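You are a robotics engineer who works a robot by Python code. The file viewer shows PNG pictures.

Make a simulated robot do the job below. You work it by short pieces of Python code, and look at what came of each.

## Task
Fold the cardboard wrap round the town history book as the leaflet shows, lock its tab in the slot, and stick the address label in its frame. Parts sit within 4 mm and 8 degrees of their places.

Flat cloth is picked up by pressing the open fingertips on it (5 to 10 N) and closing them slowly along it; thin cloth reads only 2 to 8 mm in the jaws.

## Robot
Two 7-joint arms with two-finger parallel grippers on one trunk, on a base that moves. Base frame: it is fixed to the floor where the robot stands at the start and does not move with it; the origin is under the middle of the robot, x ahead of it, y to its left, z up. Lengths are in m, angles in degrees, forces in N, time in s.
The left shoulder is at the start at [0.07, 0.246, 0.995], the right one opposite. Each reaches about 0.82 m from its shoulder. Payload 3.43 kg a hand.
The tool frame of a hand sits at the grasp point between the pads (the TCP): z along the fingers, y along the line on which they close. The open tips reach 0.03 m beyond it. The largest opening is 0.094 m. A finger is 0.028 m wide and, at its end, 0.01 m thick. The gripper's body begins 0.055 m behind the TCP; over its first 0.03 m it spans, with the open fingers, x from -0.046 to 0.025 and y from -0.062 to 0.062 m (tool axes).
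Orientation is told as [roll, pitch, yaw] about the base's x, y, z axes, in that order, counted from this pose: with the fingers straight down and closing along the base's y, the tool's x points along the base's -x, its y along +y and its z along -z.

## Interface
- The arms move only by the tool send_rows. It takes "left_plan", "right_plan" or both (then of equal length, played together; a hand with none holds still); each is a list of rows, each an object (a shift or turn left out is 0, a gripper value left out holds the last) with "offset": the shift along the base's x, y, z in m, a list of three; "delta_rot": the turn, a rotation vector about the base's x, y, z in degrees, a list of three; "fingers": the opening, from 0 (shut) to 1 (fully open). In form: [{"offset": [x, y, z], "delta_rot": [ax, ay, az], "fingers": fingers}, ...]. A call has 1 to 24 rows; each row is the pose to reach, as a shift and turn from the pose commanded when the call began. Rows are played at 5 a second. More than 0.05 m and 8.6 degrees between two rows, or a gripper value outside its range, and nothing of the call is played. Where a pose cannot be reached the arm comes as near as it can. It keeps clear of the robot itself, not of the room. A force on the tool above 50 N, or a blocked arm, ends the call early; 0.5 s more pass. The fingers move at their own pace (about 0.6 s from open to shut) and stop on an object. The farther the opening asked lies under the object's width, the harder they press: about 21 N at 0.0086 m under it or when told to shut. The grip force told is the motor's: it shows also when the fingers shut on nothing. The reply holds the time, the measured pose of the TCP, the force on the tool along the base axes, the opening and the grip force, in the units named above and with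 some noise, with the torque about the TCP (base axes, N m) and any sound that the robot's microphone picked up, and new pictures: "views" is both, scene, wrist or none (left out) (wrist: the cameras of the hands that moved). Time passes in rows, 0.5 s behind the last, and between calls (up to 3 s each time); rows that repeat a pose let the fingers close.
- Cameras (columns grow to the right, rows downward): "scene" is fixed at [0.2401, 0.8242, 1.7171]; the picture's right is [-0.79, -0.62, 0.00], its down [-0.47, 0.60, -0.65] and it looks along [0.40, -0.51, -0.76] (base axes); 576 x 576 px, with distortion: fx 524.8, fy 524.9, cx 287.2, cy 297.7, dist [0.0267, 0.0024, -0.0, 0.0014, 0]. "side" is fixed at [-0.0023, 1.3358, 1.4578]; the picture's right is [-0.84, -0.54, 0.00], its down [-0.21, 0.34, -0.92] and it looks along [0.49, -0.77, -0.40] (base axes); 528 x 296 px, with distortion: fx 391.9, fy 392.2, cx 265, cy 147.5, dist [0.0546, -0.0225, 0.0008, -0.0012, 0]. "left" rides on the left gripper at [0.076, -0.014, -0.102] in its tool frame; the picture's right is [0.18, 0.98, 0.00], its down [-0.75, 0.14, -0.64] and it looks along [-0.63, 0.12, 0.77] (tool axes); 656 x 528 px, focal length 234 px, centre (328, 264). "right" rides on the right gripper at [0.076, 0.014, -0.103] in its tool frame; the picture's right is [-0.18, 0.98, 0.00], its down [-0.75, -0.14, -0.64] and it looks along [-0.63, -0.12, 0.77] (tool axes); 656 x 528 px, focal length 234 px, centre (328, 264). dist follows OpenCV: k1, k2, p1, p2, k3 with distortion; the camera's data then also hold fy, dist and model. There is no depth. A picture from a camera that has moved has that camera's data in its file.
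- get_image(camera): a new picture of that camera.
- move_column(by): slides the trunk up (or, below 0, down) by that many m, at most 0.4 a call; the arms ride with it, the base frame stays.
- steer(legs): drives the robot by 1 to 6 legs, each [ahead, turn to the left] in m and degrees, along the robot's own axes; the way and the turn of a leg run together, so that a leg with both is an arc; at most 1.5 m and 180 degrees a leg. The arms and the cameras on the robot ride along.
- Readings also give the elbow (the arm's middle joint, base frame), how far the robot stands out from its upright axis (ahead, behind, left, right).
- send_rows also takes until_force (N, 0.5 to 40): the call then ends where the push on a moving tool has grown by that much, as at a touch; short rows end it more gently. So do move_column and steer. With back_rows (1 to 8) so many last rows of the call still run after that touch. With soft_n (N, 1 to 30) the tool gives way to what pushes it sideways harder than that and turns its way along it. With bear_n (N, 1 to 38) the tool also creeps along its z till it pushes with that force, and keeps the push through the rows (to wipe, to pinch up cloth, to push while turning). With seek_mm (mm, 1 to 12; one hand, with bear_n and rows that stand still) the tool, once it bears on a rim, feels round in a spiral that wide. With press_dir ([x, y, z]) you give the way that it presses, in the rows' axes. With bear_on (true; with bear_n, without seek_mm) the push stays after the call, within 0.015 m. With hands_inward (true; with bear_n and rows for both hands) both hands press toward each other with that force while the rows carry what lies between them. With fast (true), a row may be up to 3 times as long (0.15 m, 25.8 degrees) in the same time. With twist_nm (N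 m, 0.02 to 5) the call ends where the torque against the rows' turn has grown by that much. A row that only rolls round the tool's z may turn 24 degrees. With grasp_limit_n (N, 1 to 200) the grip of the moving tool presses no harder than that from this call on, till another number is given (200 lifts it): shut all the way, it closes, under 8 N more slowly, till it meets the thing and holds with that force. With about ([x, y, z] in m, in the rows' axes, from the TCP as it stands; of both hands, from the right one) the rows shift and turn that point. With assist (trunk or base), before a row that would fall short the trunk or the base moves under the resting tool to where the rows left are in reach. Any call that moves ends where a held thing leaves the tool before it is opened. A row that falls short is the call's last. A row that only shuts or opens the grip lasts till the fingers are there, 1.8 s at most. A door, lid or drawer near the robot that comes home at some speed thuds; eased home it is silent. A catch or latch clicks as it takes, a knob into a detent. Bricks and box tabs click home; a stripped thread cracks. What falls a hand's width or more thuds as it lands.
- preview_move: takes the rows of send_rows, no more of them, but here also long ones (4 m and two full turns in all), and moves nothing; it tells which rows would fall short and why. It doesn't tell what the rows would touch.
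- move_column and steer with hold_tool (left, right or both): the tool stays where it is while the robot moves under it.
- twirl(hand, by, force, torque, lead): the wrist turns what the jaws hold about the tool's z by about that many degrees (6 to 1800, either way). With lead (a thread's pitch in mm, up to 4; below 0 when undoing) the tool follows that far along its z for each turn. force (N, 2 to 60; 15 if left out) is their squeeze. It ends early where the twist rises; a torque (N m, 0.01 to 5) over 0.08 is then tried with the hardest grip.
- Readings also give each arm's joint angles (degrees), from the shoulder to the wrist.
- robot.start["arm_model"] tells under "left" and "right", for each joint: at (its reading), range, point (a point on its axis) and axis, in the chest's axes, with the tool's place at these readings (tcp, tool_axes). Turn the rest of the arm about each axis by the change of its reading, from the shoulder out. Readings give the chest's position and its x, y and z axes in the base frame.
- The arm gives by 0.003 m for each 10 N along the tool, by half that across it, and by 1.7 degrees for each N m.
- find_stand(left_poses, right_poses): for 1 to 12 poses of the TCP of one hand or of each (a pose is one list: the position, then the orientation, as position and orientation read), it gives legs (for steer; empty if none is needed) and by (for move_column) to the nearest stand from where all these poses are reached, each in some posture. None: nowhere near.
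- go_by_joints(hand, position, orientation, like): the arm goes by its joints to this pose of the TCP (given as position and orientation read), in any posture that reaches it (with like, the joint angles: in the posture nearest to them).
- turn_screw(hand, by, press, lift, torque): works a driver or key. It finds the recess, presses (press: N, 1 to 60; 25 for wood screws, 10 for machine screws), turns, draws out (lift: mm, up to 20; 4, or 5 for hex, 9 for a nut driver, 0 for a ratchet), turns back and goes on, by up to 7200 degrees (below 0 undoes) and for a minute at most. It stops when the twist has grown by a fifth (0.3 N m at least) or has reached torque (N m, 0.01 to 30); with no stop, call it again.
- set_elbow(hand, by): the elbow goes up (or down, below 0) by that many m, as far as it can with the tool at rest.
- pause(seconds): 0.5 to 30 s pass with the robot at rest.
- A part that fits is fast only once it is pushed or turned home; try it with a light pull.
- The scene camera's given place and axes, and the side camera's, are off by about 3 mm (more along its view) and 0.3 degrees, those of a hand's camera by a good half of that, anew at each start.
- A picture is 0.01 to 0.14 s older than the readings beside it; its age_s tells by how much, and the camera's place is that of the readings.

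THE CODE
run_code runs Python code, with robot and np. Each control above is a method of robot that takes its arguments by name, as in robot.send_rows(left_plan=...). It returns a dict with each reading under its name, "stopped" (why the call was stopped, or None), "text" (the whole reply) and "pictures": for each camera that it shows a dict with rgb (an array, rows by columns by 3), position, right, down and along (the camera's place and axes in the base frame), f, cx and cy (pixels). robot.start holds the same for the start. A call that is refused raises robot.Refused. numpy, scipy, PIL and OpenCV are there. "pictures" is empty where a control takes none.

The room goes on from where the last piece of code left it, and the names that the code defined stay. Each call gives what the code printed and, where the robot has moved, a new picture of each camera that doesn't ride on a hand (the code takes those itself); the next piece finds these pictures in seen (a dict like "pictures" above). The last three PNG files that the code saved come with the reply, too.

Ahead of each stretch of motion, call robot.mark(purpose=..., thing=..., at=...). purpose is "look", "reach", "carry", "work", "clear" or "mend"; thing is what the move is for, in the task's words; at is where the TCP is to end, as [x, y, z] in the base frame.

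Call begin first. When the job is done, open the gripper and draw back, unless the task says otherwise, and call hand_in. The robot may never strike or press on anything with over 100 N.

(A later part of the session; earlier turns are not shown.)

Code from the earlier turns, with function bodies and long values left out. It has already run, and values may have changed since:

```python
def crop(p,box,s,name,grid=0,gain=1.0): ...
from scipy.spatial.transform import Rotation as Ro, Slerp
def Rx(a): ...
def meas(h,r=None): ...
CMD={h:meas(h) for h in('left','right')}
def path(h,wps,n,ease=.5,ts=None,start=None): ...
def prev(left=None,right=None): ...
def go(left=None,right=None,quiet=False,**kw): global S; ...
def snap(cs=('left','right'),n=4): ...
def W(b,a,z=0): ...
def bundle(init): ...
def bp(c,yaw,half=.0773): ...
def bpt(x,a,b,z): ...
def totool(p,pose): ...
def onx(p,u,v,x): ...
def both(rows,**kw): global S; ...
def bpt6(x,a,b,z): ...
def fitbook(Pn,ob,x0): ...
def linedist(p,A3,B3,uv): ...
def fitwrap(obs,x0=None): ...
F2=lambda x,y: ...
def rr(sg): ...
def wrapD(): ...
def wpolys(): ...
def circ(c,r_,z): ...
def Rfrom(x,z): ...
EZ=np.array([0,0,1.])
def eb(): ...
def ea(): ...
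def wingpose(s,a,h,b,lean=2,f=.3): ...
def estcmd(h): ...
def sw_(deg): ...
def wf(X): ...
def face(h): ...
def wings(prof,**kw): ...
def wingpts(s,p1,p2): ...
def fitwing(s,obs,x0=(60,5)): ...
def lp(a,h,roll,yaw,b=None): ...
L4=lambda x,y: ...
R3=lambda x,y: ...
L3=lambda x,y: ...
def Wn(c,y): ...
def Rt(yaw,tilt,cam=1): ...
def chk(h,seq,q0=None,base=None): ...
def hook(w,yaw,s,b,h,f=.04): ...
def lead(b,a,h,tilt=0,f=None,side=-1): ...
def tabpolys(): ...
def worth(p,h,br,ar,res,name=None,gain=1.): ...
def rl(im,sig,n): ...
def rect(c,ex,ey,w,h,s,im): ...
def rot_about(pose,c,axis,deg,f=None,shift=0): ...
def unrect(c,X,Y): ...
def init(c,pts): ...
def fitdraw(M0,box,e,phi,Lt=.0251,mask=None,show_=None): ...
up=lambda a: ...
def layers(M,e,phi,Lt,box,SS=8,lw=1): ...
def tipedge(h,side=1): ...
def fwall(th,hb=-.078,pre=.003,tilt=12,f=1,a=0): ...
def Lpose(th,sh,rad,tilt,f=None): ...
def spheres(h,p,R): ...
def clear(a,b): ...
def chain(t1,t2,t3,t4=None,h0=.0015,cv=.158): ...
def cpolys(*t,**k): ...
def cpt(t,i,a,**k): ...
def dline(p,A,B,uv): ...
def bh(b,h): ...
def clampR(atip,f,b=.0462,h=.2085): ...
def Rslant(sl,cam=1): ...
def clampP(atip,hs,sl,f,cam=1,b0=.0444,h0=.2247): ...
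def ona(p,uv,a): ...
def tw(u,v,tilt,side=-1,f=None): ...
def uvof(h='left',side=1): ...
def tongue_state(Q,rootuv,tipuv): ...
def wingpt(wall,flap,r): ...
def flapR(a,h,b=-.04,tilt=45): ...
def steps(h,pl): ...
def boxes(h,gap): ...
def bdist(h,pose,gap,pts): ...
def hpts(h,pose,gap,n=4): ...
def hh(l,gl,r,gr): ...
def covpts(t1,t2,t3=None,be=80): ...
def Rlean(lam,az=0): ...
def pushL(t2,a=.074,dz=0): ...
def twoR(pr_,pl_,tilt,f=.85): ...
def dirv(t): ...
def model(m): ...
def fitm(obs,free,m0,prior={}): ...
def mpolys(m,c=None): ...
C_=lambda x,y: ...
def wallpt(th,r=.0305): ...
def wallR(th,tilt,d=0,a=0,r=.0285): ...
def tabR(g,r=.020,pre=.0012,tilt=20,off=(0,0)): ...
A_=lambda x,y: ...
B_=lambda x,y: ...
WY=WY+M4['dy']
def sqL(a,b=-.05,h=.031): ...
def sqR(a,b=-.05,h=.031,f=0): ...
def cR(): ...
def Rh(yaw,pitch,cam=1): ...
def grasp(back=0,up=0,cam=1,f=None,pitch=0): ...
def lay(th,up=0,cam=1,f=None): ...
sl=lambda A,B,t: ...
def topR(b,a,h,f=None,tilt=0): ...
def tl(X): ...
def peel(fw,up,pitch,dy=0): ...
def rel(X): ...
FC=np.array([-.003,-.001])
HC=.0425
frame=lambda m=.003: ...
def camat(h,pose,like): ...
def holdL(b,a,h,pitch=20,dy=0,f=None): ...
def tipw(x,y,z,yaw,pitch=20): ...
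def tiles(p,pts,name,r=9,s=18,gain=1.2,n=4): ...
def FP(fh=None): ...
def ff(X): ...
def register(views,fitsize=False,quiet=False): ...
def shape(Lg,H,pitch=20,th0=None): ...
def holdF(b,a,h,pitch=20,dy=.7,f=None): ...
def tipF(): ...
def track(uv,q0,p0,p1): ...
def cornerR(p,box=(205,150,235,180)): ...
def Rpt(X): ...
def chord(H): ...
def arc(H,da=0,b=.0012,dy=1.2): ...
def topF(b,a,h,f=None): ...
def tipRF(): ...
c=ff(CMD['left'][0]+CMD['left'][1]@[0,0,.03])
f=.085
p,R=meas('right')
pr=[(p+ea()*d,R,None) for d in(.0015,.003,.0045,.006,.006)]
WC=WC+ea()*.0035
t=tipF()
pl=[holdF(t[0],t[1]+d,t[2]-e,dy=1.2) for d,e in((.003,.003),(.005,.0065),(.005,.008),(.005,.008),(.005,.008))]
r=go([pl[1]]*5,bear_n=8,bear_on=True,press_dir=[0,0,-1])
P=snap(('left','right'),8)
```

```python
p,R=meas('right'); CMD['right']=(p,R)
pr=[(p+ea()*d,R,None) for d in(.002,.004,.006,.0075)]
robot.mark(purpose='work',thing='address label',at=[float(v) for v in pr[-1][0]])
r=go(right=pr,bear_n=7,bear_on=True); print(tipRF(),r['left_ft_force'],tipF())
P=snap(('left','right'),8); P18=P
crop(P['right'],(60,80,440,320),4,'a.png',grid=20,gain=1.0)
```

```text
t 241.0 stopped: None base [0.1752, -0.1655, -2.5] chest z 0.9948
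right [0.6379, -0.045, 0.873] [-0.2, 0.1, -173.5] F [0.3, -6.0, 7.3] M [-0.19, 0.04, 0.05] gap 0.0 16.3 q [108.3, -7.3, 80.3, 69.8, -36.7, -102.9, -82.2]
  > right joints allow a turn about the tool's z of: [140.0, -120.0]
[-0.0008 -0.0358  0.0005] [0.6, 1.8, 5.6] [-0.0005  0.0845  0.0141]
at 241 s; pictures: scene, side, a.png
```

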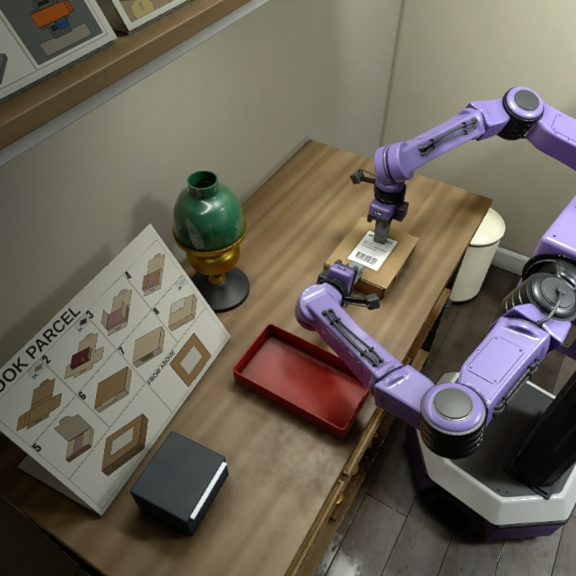

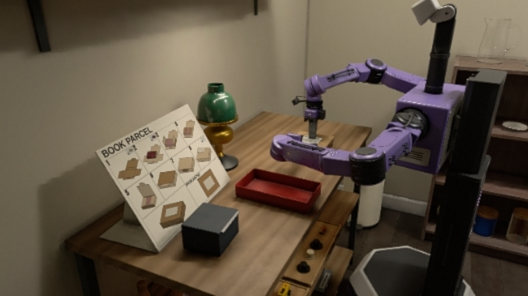

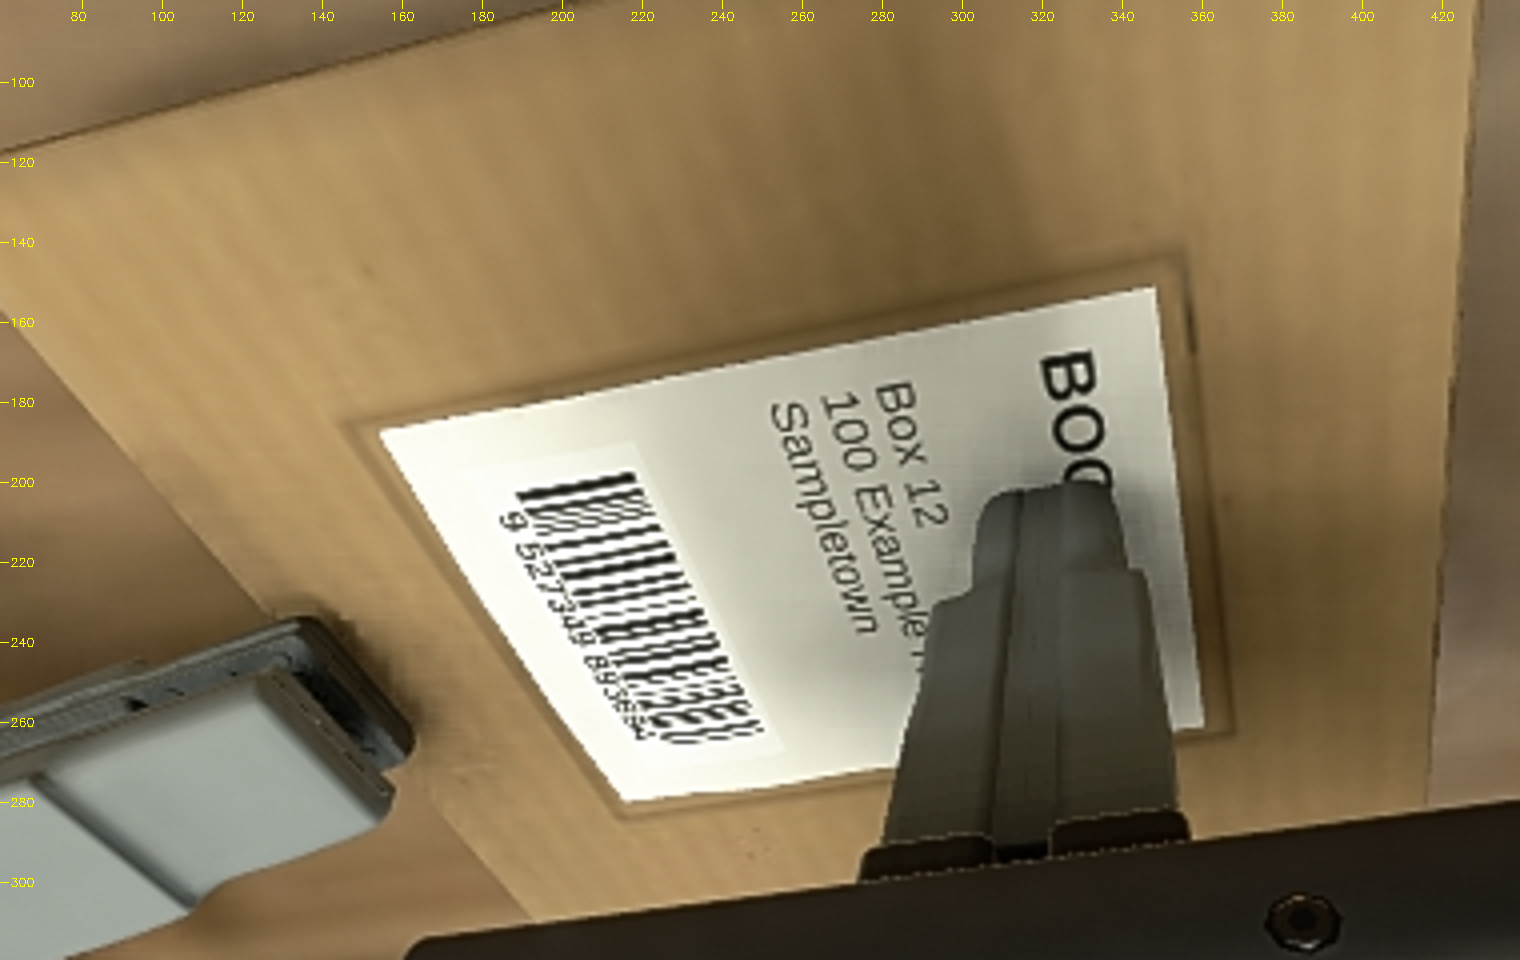

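```python
def wipe(bas,n,**kw):
    p,R=meas('right'); CMD['right']=(p,R); t=tipRF(); R0=Rt(WY,0,1)
    pl=path('right',[(p+eb()*(b-t[0])+ea()*(a-t[1]),R,None) for b,a in bas],n,ease=.4)
    print('hand gap',min(round(hh(meas('left'),.008,x,0),4) for x in pl[::2]+pl[-1:]))
    return pl
pr=wipe([(0,.056)],14)
robot.mark(purpose='work',thing='address label',at=[float(v) for v in pr[-1][0]])
assert hh(meas('left'),.008,pr[-1],0)>.004
r=go(right=pr,bear_n=7,bear_on=True); print(tipRF(),r['left_ft_force'],tipF())
P=snap(('left','right'),8); P19=P
crop(P['right'],(180,60,560,320),4,'a.png',grid=20,gain=1.0)
crop(P['left'],(230,70,440,270),5,'c.png',grid=20,gain=1.0)
```

```text
hand gap 0.0064
t 244.1 stopped: None base [0.1752, -0.1655, -2.5] chest z 0.9945
right [0.6283, 0.0291, 0.8737] [-0.3, 0.1, -173.6] F [0.4, -5.1, 6.9] M [-0.19, -0.03, 0.03] gap 0.0 16.5 q [100.9, -23.8, 89.2, 48.8, -42.0, -112.9, -79.0]
  > right hand out of reach, approached as far as the arm can: row 11 (row 11: joint 2 at its end (1 is at the shoulder); short by 0.002 m and 0.0 degrees)
  > right joints allow a turn about the tool's z of: [250.0, -90.0]
[-0.0019  0.039   0.0012] [-0.3, 3.7, 9.1] [-0.0019  0.0847  0.0123]
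at 244 s; pictures: scene, side, a.png, c.png
```

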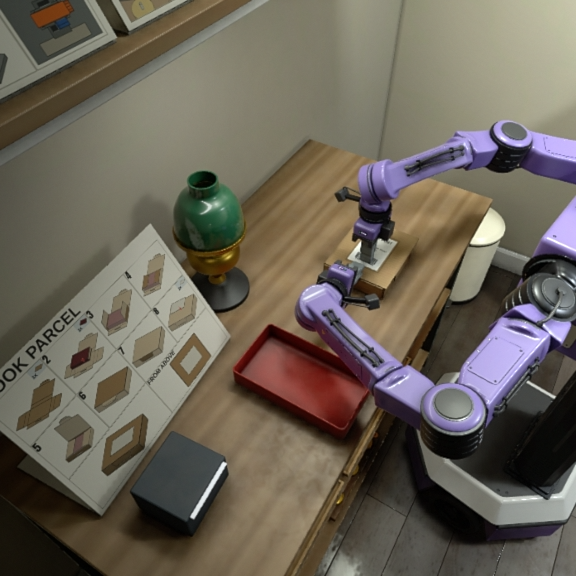

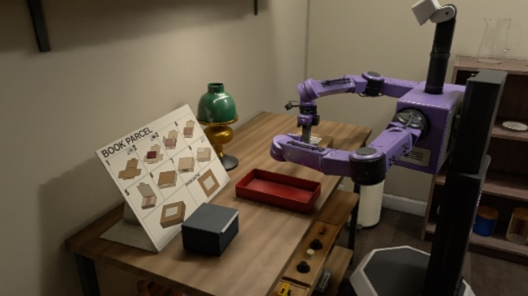

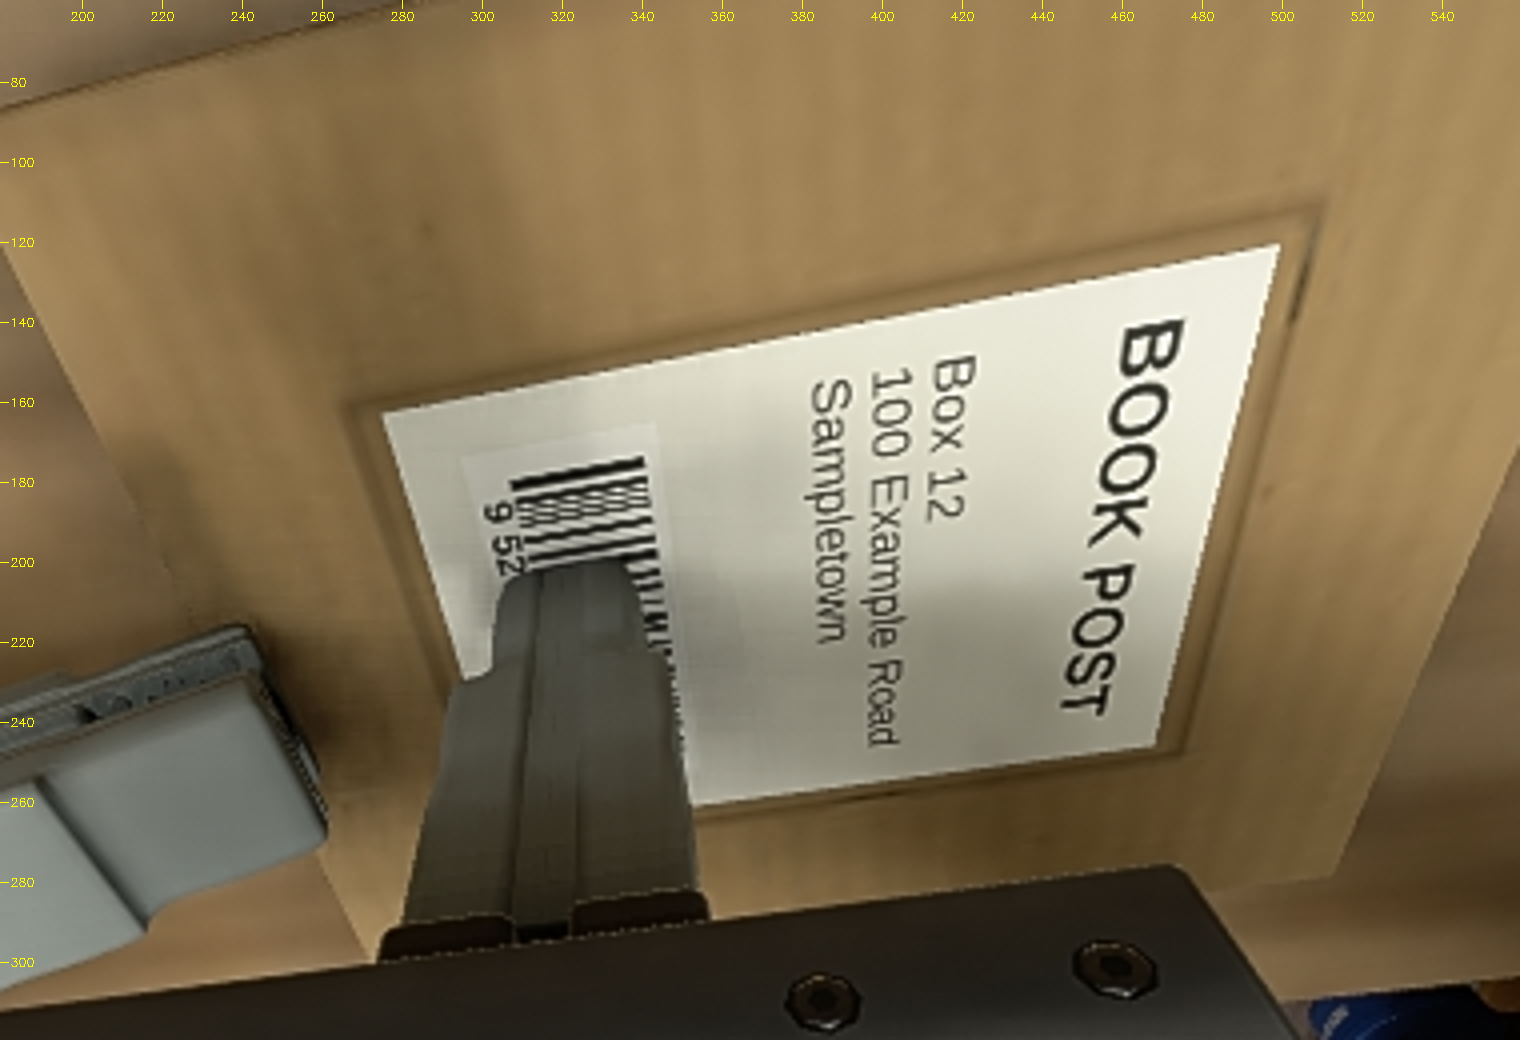

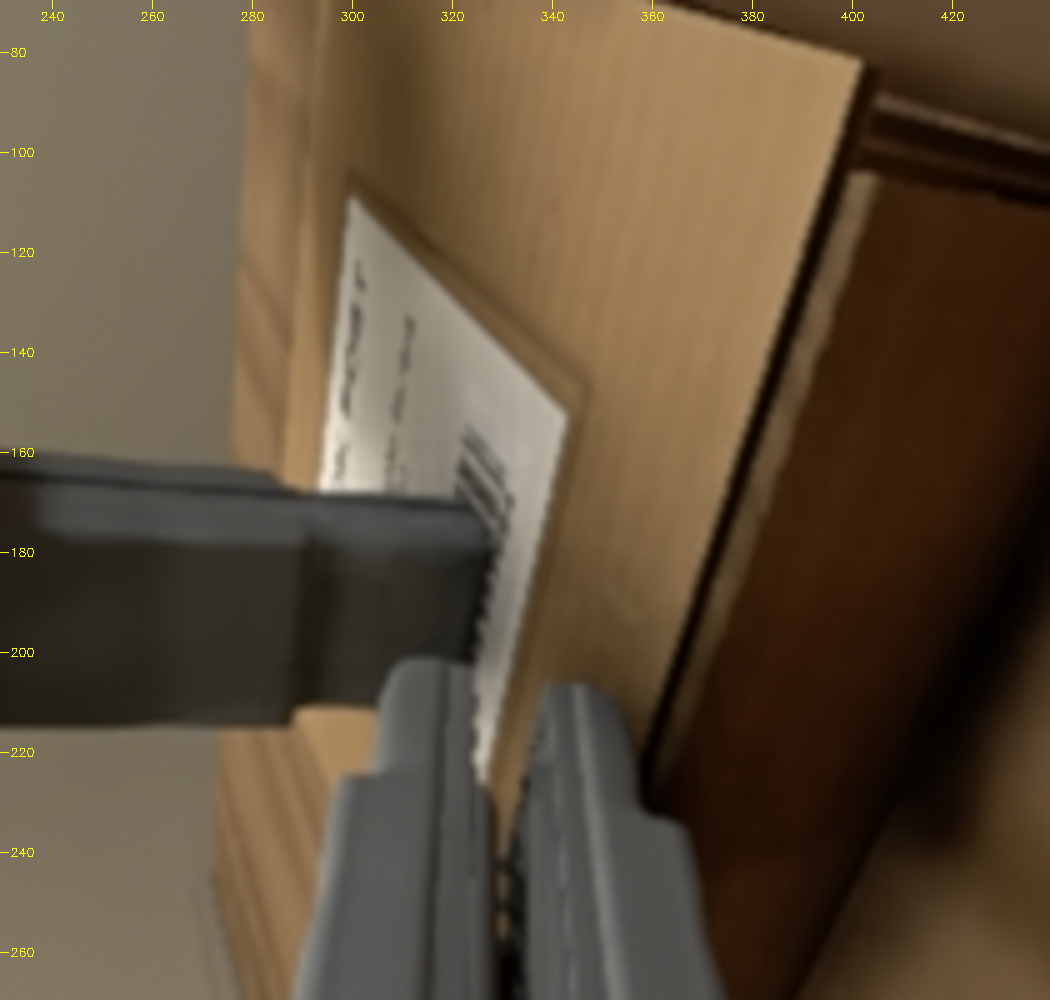

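```python
CP=np.array([0,.006,.026])
def Rlean2(l): return Ro.from_rotvec(eb()*np.radians(l)).as_matrix()@Rt(WY,0,1)
def contactR(): p,R=meas('right'); return ff(p+R@CP-EZ*.004)
def sq(b,a,l,h): R=Rlean2(l); return (W(FC[0]+b,FC[1]+a,HC+h+.004)-R@CP,R,None)
CMD['right']=meas('right'); c=contactR(); print(c)
h0=c[2]
prA=path('right',[sq(0,.040,11,h0),sq(.001,.058,15,h0),sq(.026,.058,15,h0)],13,ease=.2,ts=[.36,.66,1])
prB=path('right',[sq(.026,-.056,12,h0)],16,ease=.4,start=prA[-1][:2])
print(steps('right',prA),[round(hh(meas('left'),.008,x,0),4) for x in prA])
chk('right',[(str(i),)+x[:2] for i,x in enumerate(prA) if i%3==0]+[('end',)+prB[-1][:2]])
prev(None,prA+prB[1::2])
```

```text
[-0.002   0.033   0.0012]
(np.float64(0.007), np.float64(2.4)) [0.0237, 0.0238, 0.0238, 0.0236, 0.0231, 0.0198, 0.0152, 0.0114, 0.0099, 0.0094, 0.0096, 0.0102, 0.011]
right 0 err 0.0061 q [ 100.  -21.   90.   53.  -44. -109.  -79.] elbow [ 0.5  -0.29  1.04] wrist [0.63 0.01 1.06]
right 3 err 0.0000 q [  98.  -18.   92.   56.  -47. -104.  -82.] elbow [ 0.5  -0.31  1.04] wrist [0.63 0.   1.06]
right 6 err 0.0000 q [ 97. -18.  93.  56. -49. -99. -84.] elbow [ 0.5  -0.31  1.03] wrist [ 0.63 -0.    1.06]
right 9 err 0.0000 q [ 96. -19.  94.  54. -50. -98. -86.] elbow [ 0.5  -0.3   1.03] wrist [0.64 0.   1.06]
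right 12 err 0.0022 q [ 99. -21.  90.  47. -45. -96. -92.] elbow [ 0.5  -0.29  1.03] wrist [ 0.66 -0.    1.06]
right end err 0.0000 q [100.   1.  88.  71. -44. -97. -89.] elbow [ 0.52 -0.4   1.05] wrist [ 0.67 -0.1   1.06]
preview: every row is in reach
at 244 s; pictures: scene, side
```

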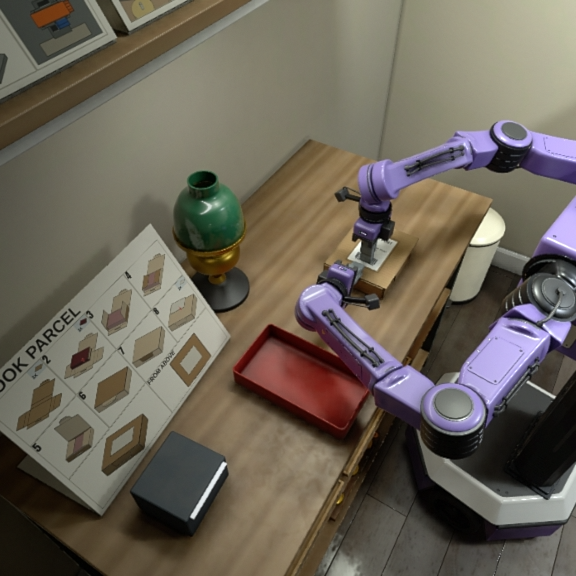

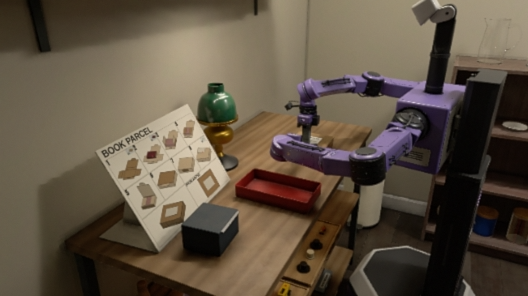

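```python
prA=path('right',[sq(0,.040,13,h0),sq(.001,.059,19,h0),sq(.028,.058,19,h0)],13,ease=.2,ts=[.36,.66,1])
print(min(round(hh(meas('left'),.008,x,0),4) for x in prA))
robot.mark(purpose='work',thing='address label',at=[float(v) for v in prA[-1][0]])
r=go(right=prA,bear_n=7,bear_on=True,press_dir=[0,0,-1]); print(contactR(),r['left_ft_force'],tipF())
P=snap(('left','right'),8); P20=P
crop(P['right'],(180,60,560,320),4,'a.png',grid=20,gain=1.0)
crop(P['left'],(230,70,440,270),5,'c.png',grid=20,gain=1.0)
```

```text
0.0098
t 247.3 stopped: None base [0.1752, -0.1655, -2.5] chest z 0.9939
right [0.6543, 0.0523, 0.875] [-19.6, -0.4, -173.2] F [-5.6, -0.1, 5.9] M [0.0, 0.16, 0.01] gap 0.0 16.5 q [95.0, -17.2, 94.6, 52.1, -49.8, -94.0, -91.8]
  > right joints allow a turn about the tool's z of: [200.0, -80.0]
[0.0263 0.062  0.002 ] [1.5, 1.3, 8.5] [-0.0013  0.0852  0.0123]
at 247 s; pictures: scene, side, a.png, c.png
```

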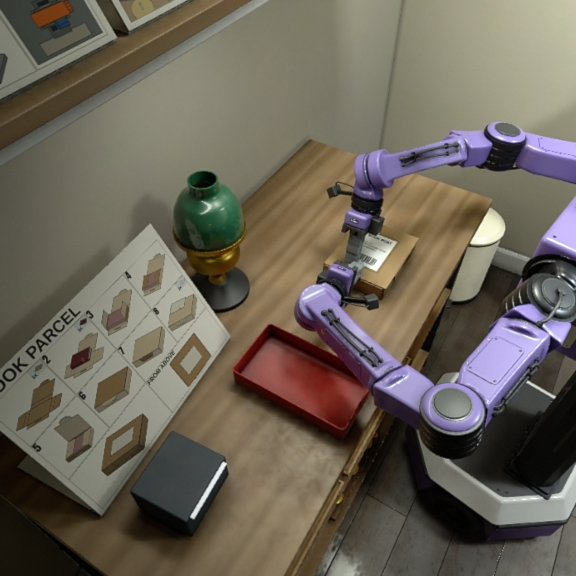

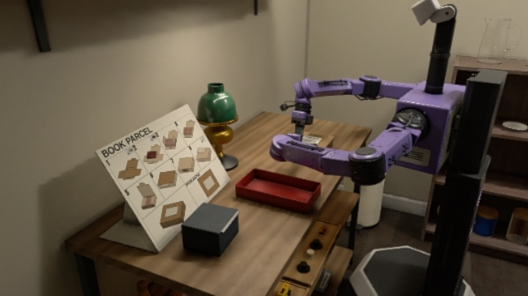

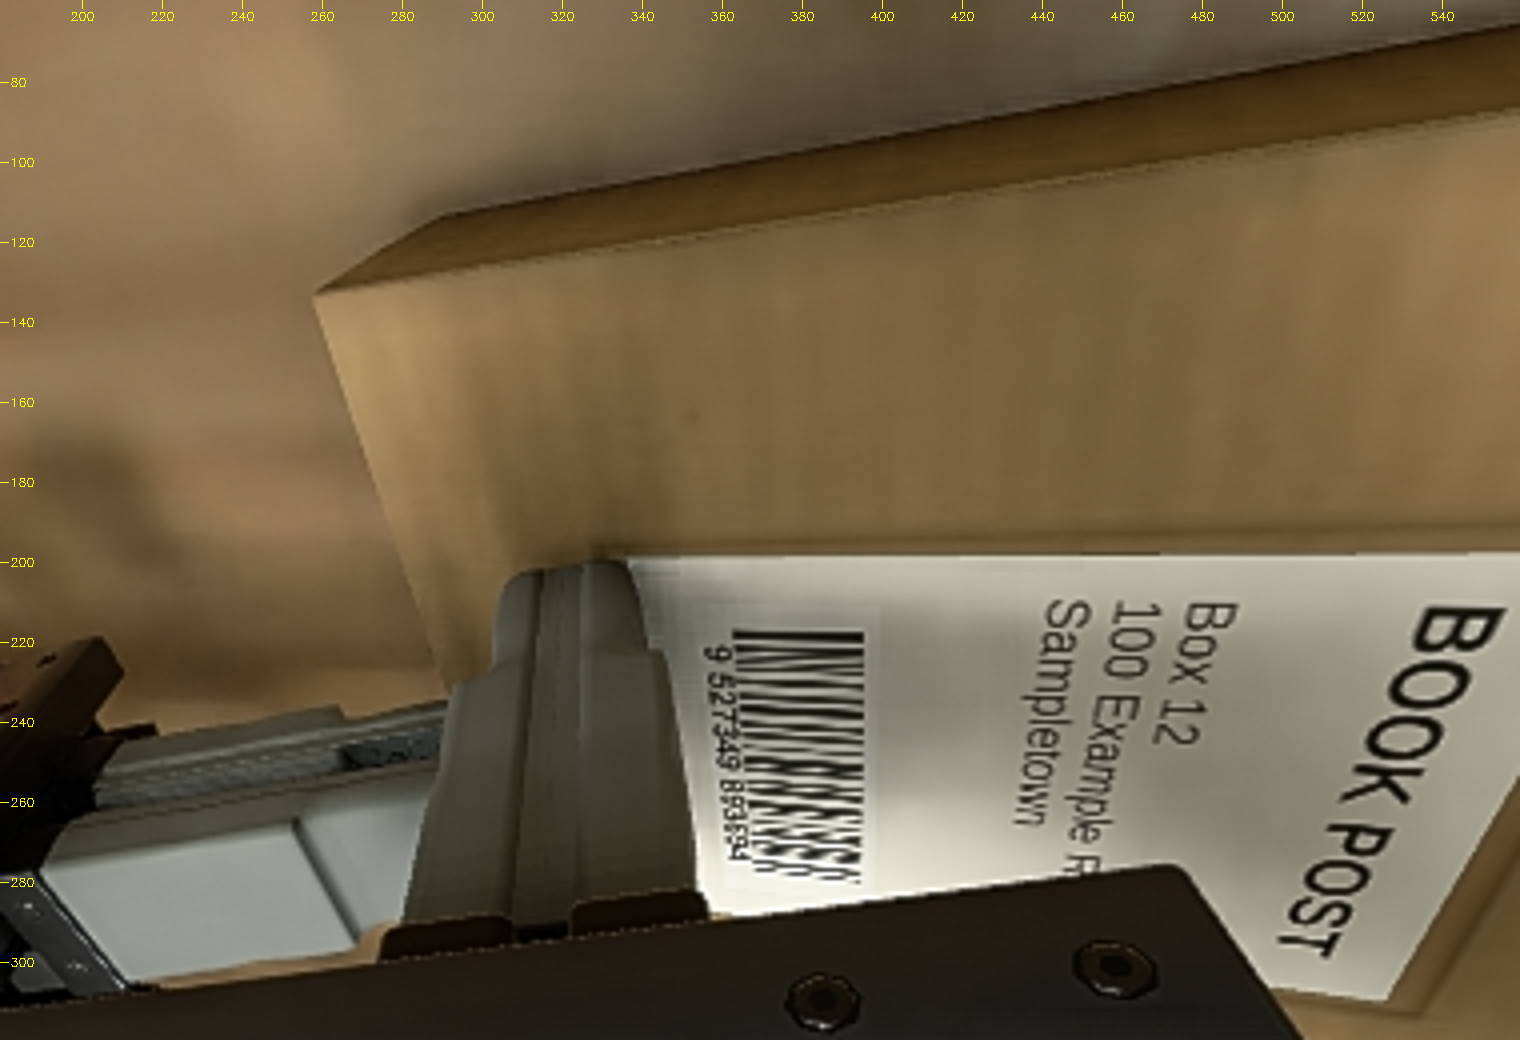

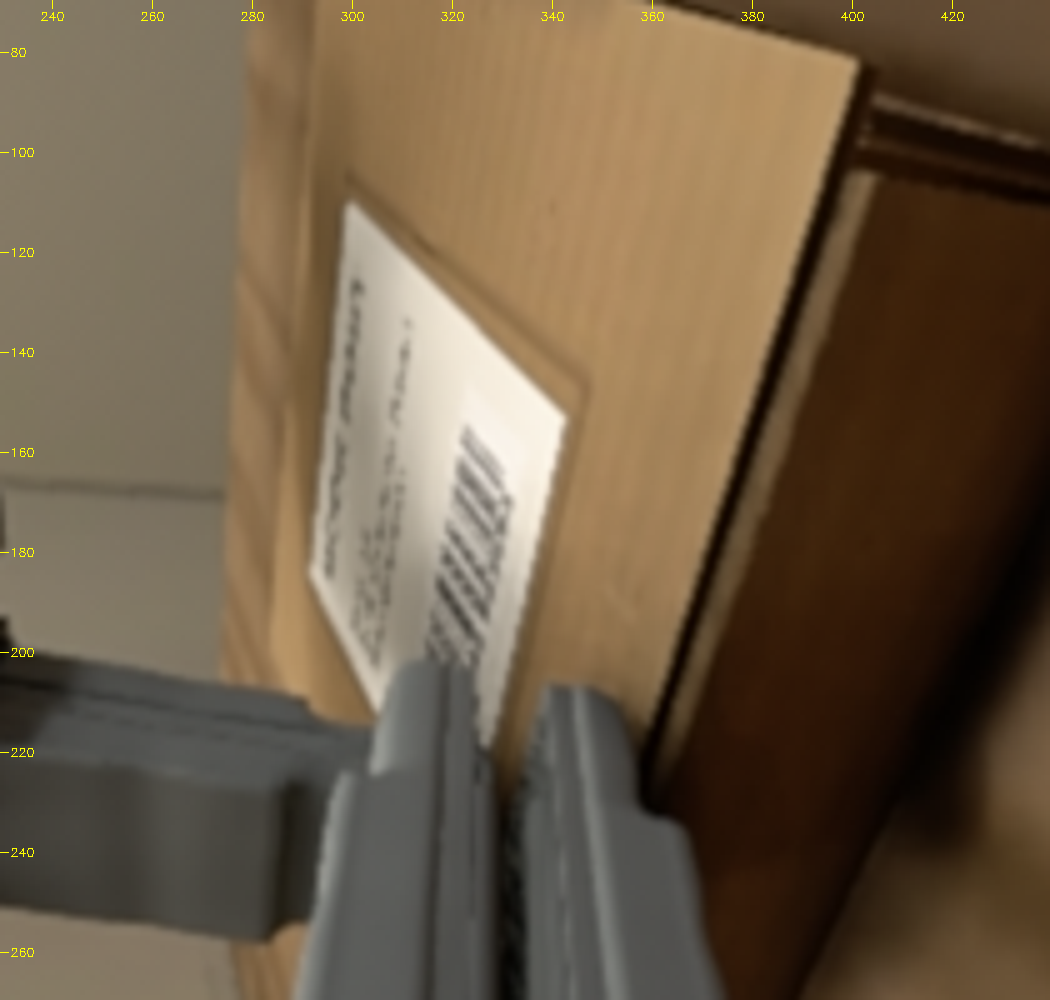

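```python
CMD['right']=meas('right'); c=contactR()
pr=[sq(.0265,c[1]-.0005,19,c[2]+.003),sq(.0265,.058,19,c[2]+.0035),sq(.0265,.056,19,c[2]+.001)]
robot.mark(purpose='work',thing='address label',at=[float(v) for v in sq(.026,-.058,10,.001)[0]])
r=go(right=pr); print(contactR())
CMD['right']=meas('right'); c=contactR()
st=(CMD['right'][0],CMD['right'][1],None)
prB=[st]*3+path('right',[sq(.0262,.0,15,c[2]),sq(.026,-.058,10,c[2])],18,ease=.35)
r=go(right=prB,bear_n=7,bear_on=True,press_dir=[0,0,-1]); print(contactR(),r['left_ft_force'],tipF())
P=snap(('left','right'),8); P21=P
crop(P['right'],(60,100,440,340),4,'a.png',grid=20,gain=1.0)
crop(P['left'],(230,70,440,270),5,'c.png',grid=20,gain=1.0)
```

```text
t 248.5 stopped: None base [0.1753, -0.1655, -2.5] chest z 0.9938
right [0.6544, 0.0468, 0.8754] [-19.7, 0.4, -173.6] F [-1.3, 5.5, 5.3] M [0.21, 0.05, -0.03] gap 0.0 16.8 q [95.4, -15.5, 94.1, 54.8, -50.6, -92.7, -91.0]
  > right joints allow a turn about the tool's z of: [210.0, -90.0]
[0.0261 0.0566 0.0024]
t 253.3 stopped: None base [0.1752, -0.1655, -2.5] chest z 0.9937
right [0.6684, -0.0634, 0.8745] [-9.6, 0.2, -173.4] F [-1.1, 4.2, 4.5] M [0.16, 0.0, 0.01] gap 0.0 16.8 q [100.5, 0.6, 88.1, 71.6, -44.3, -99.9, -87.5]
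  > right joints allow a turn about the tool's z of: [240.0, -110.0]
[ 0.0274 -0.0592  0.0014] [1.4, -3.7, 8.9] [-0.002   0.0835  0.0124]
at 253 s; pictures: scene, side, a.png, c.png
```

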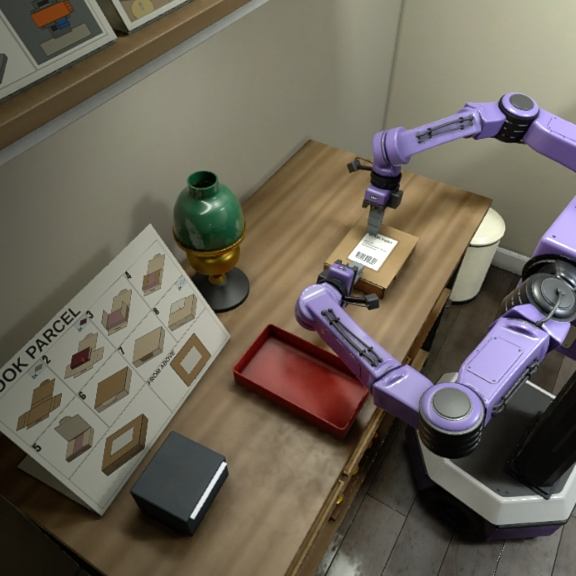

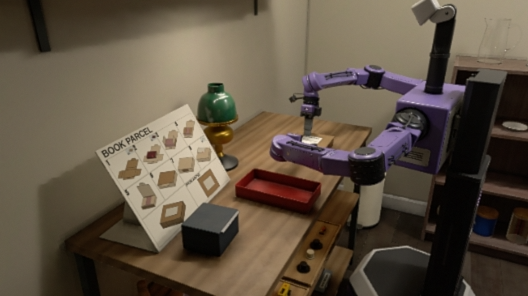

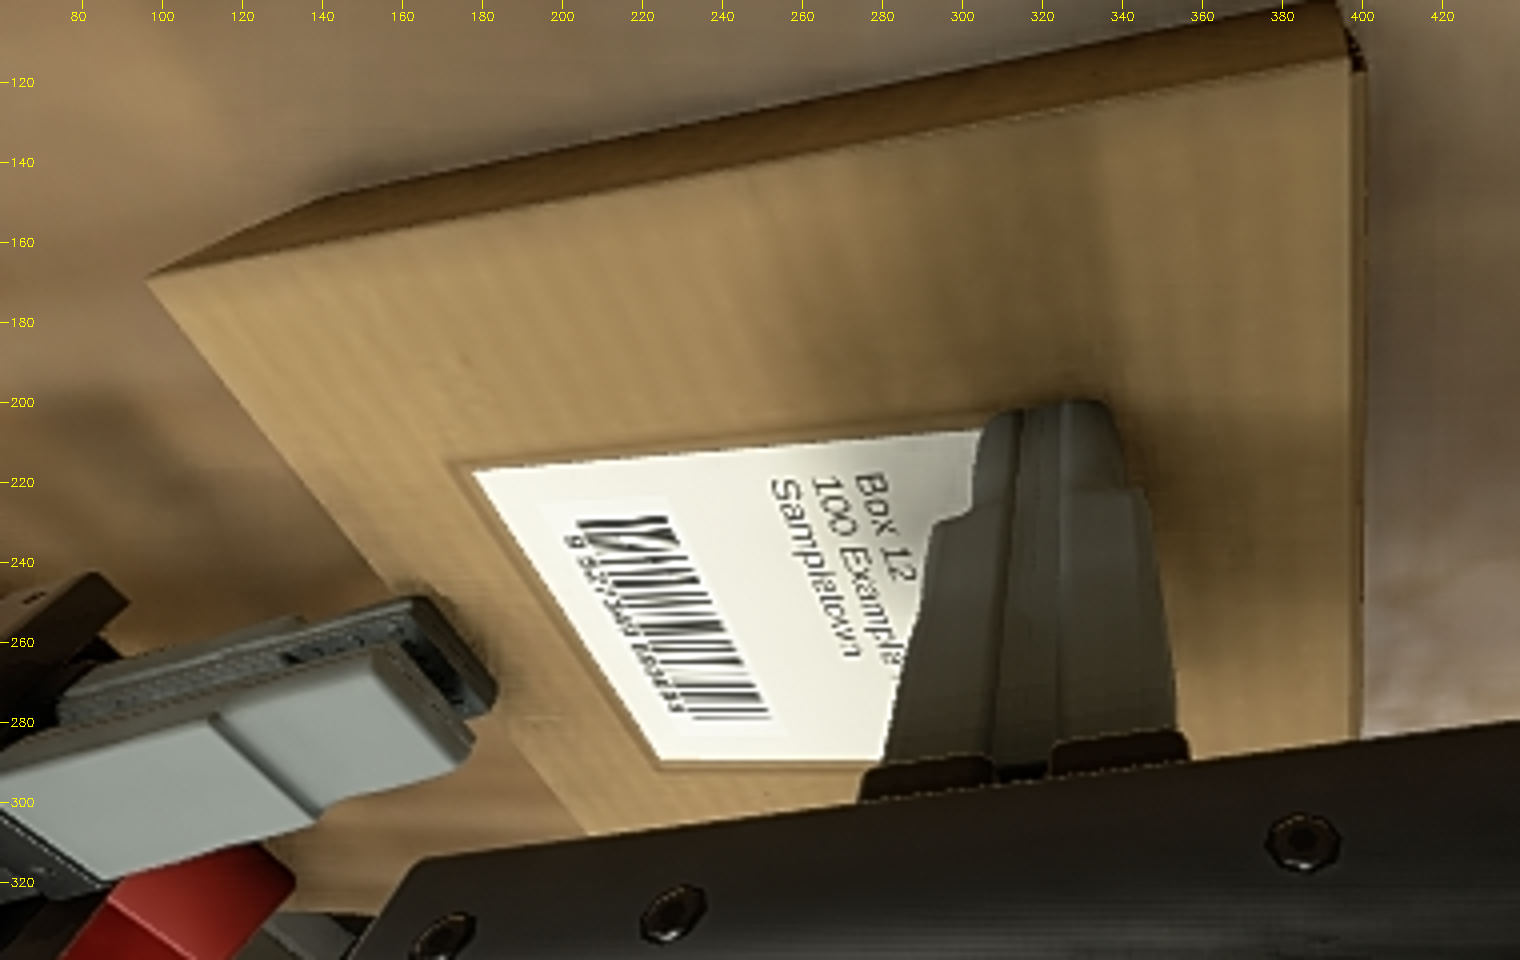

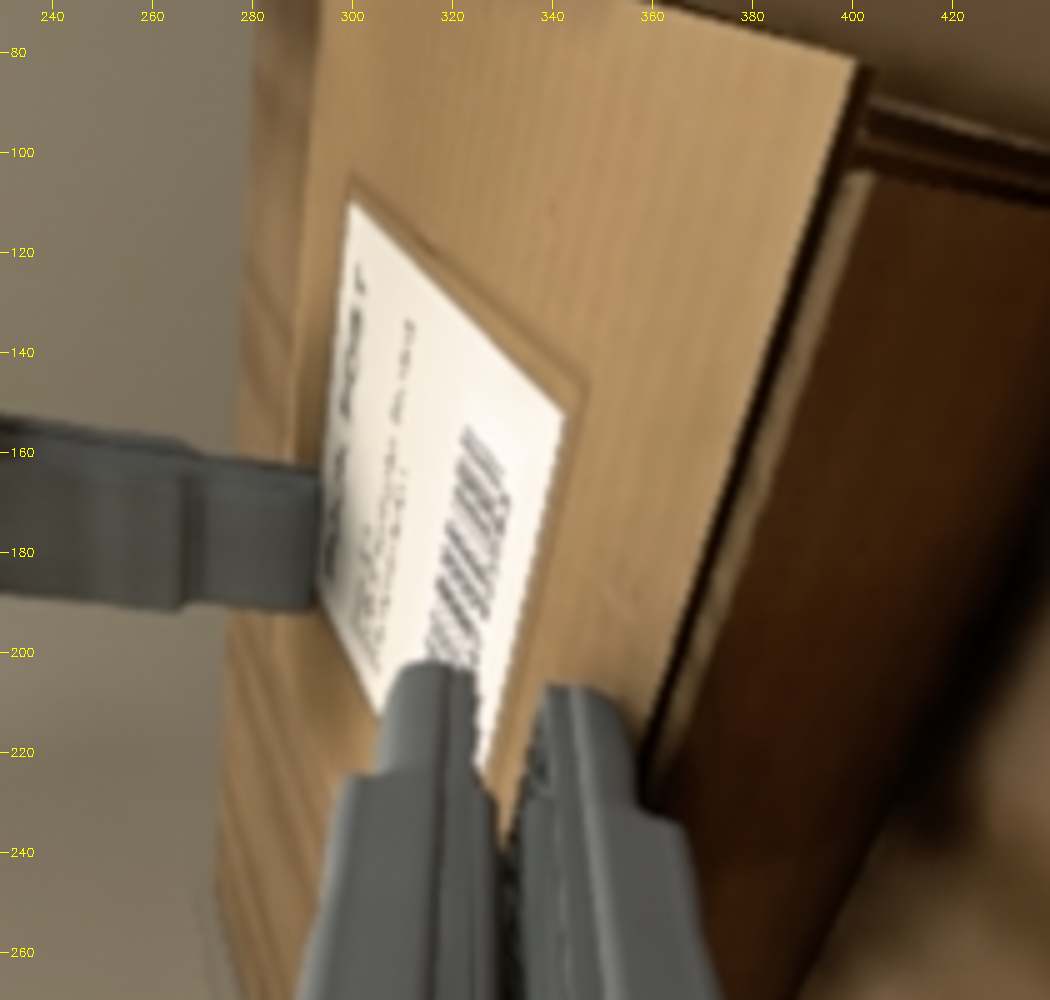

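```python
CMD['right']=meas('right'); c=contactR()
pr=[sq(.026,c[1],9,c[2]+.007),sq(.018,-.0585,6,c[2]+.009),sq(.008,-.058,2.5,c[2]+.008),sq(.002,-.0575,0,c[2]+.004),sq(.002,-.0575,0,c[2]+.002)]
robot.mark(purpose='work',thing='address label',at=[float(v) for v in sq(.002,-.0575,0,.001)[0]])
r=go(right=pr); print(contactR())
CMD['right']=meas('right'); st=(CMD['right'][0],CMD['right'][1],None)
r=go(right=[st]*3,bear_n=8,press_dir=[0,0,-1]); print(contactR(),tipRF())
P=snap(('right',),4); crop(P['right'],(60,100,440,340),3,'b.png',grid=20,gain=1.0)
CMD['right']=meas('right'); c=contactR()
pr=[sq(c[0],c[1],0,c[2]+.007),sq(-.008,-.058,0,c[2]+.009),sq(-.018,-.0575,0,c[2]+.008),sq(-.025,-.0575,0,c[2]+.004),sq(-.025,-.0575,0,c[2]+.002)]
robot.mark(purpose='work',thing='address label',at=[float(v) for v in sq(-.025,-.0575,0,.001)[0]])
r=go(right=pr); print(contactR(),tipRF())
P=snap(('left','right'),8); P22=P
crop(P['right'],(60,60,440,300),4,'a.png',grid=20,gain=1.0)
crop(P['left'],(230,70,440,270),5,'c.png',grid=20,gain=1.0)
```

```text
t 254.5 stopped: None base [0.1752, -0.1655, -2.5] chest z 0.9937
right [0.6438, -0.0618, 0.8733] [0.5, -0.1, -173.4] F [1.6, 0.3, 1.0] M [0.03, -0.07, 0.0] gap 0.0 16.7 q [105.6, -4.4, 83.3, 71.3, -38.7, -107.0, -80.3]
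  > right joints allow a turn about the tool's z of: [170.0, -120.0]
[ 0.0031 -0.0595  0.0009]
t 255.3 stopped: None base [0.1752, -0.1655, -2.5] chest z 0.9946
right [0.6436, -0.0619, 0.8732] [0.4, 0.1, -173.5] F [0.0, 0.3, 7.0] M [0.03, -0.04, 0.02] gap 0.0 17.0 q [105.6, -4.4, 83.2, 71.4, -39.0, -106.7, -80.4]
  > right joints allow a turn about the tool's z of: [170.0, -120.0]
[ 0.0029 -0.0595  0.0007] [ 0.0029 -0.0535  0.0007]
t 256.6 stopped: None base [0.1752, -0.1655, -2.5] chest z 0.9946
right [0.6158, -0.0652, 0.8743] [0.0, 0.1, -173.5] F [2.2, -0.3, 3.7] M [0.02, -0.13, 0.02] gap 0.0 16.7 q [107.5, -1.6, 82.8, 79.5, -38.9, -103.8, -76.9]
  > right joints allow a turn about the tool's z of: [170.0, -130.0]
[-0.0251 -0.0594  0.0018] [-0.0251 -0.0534  0.0018]
at 257 s; pictures: scene, side, b.png, a.png, c.png
```

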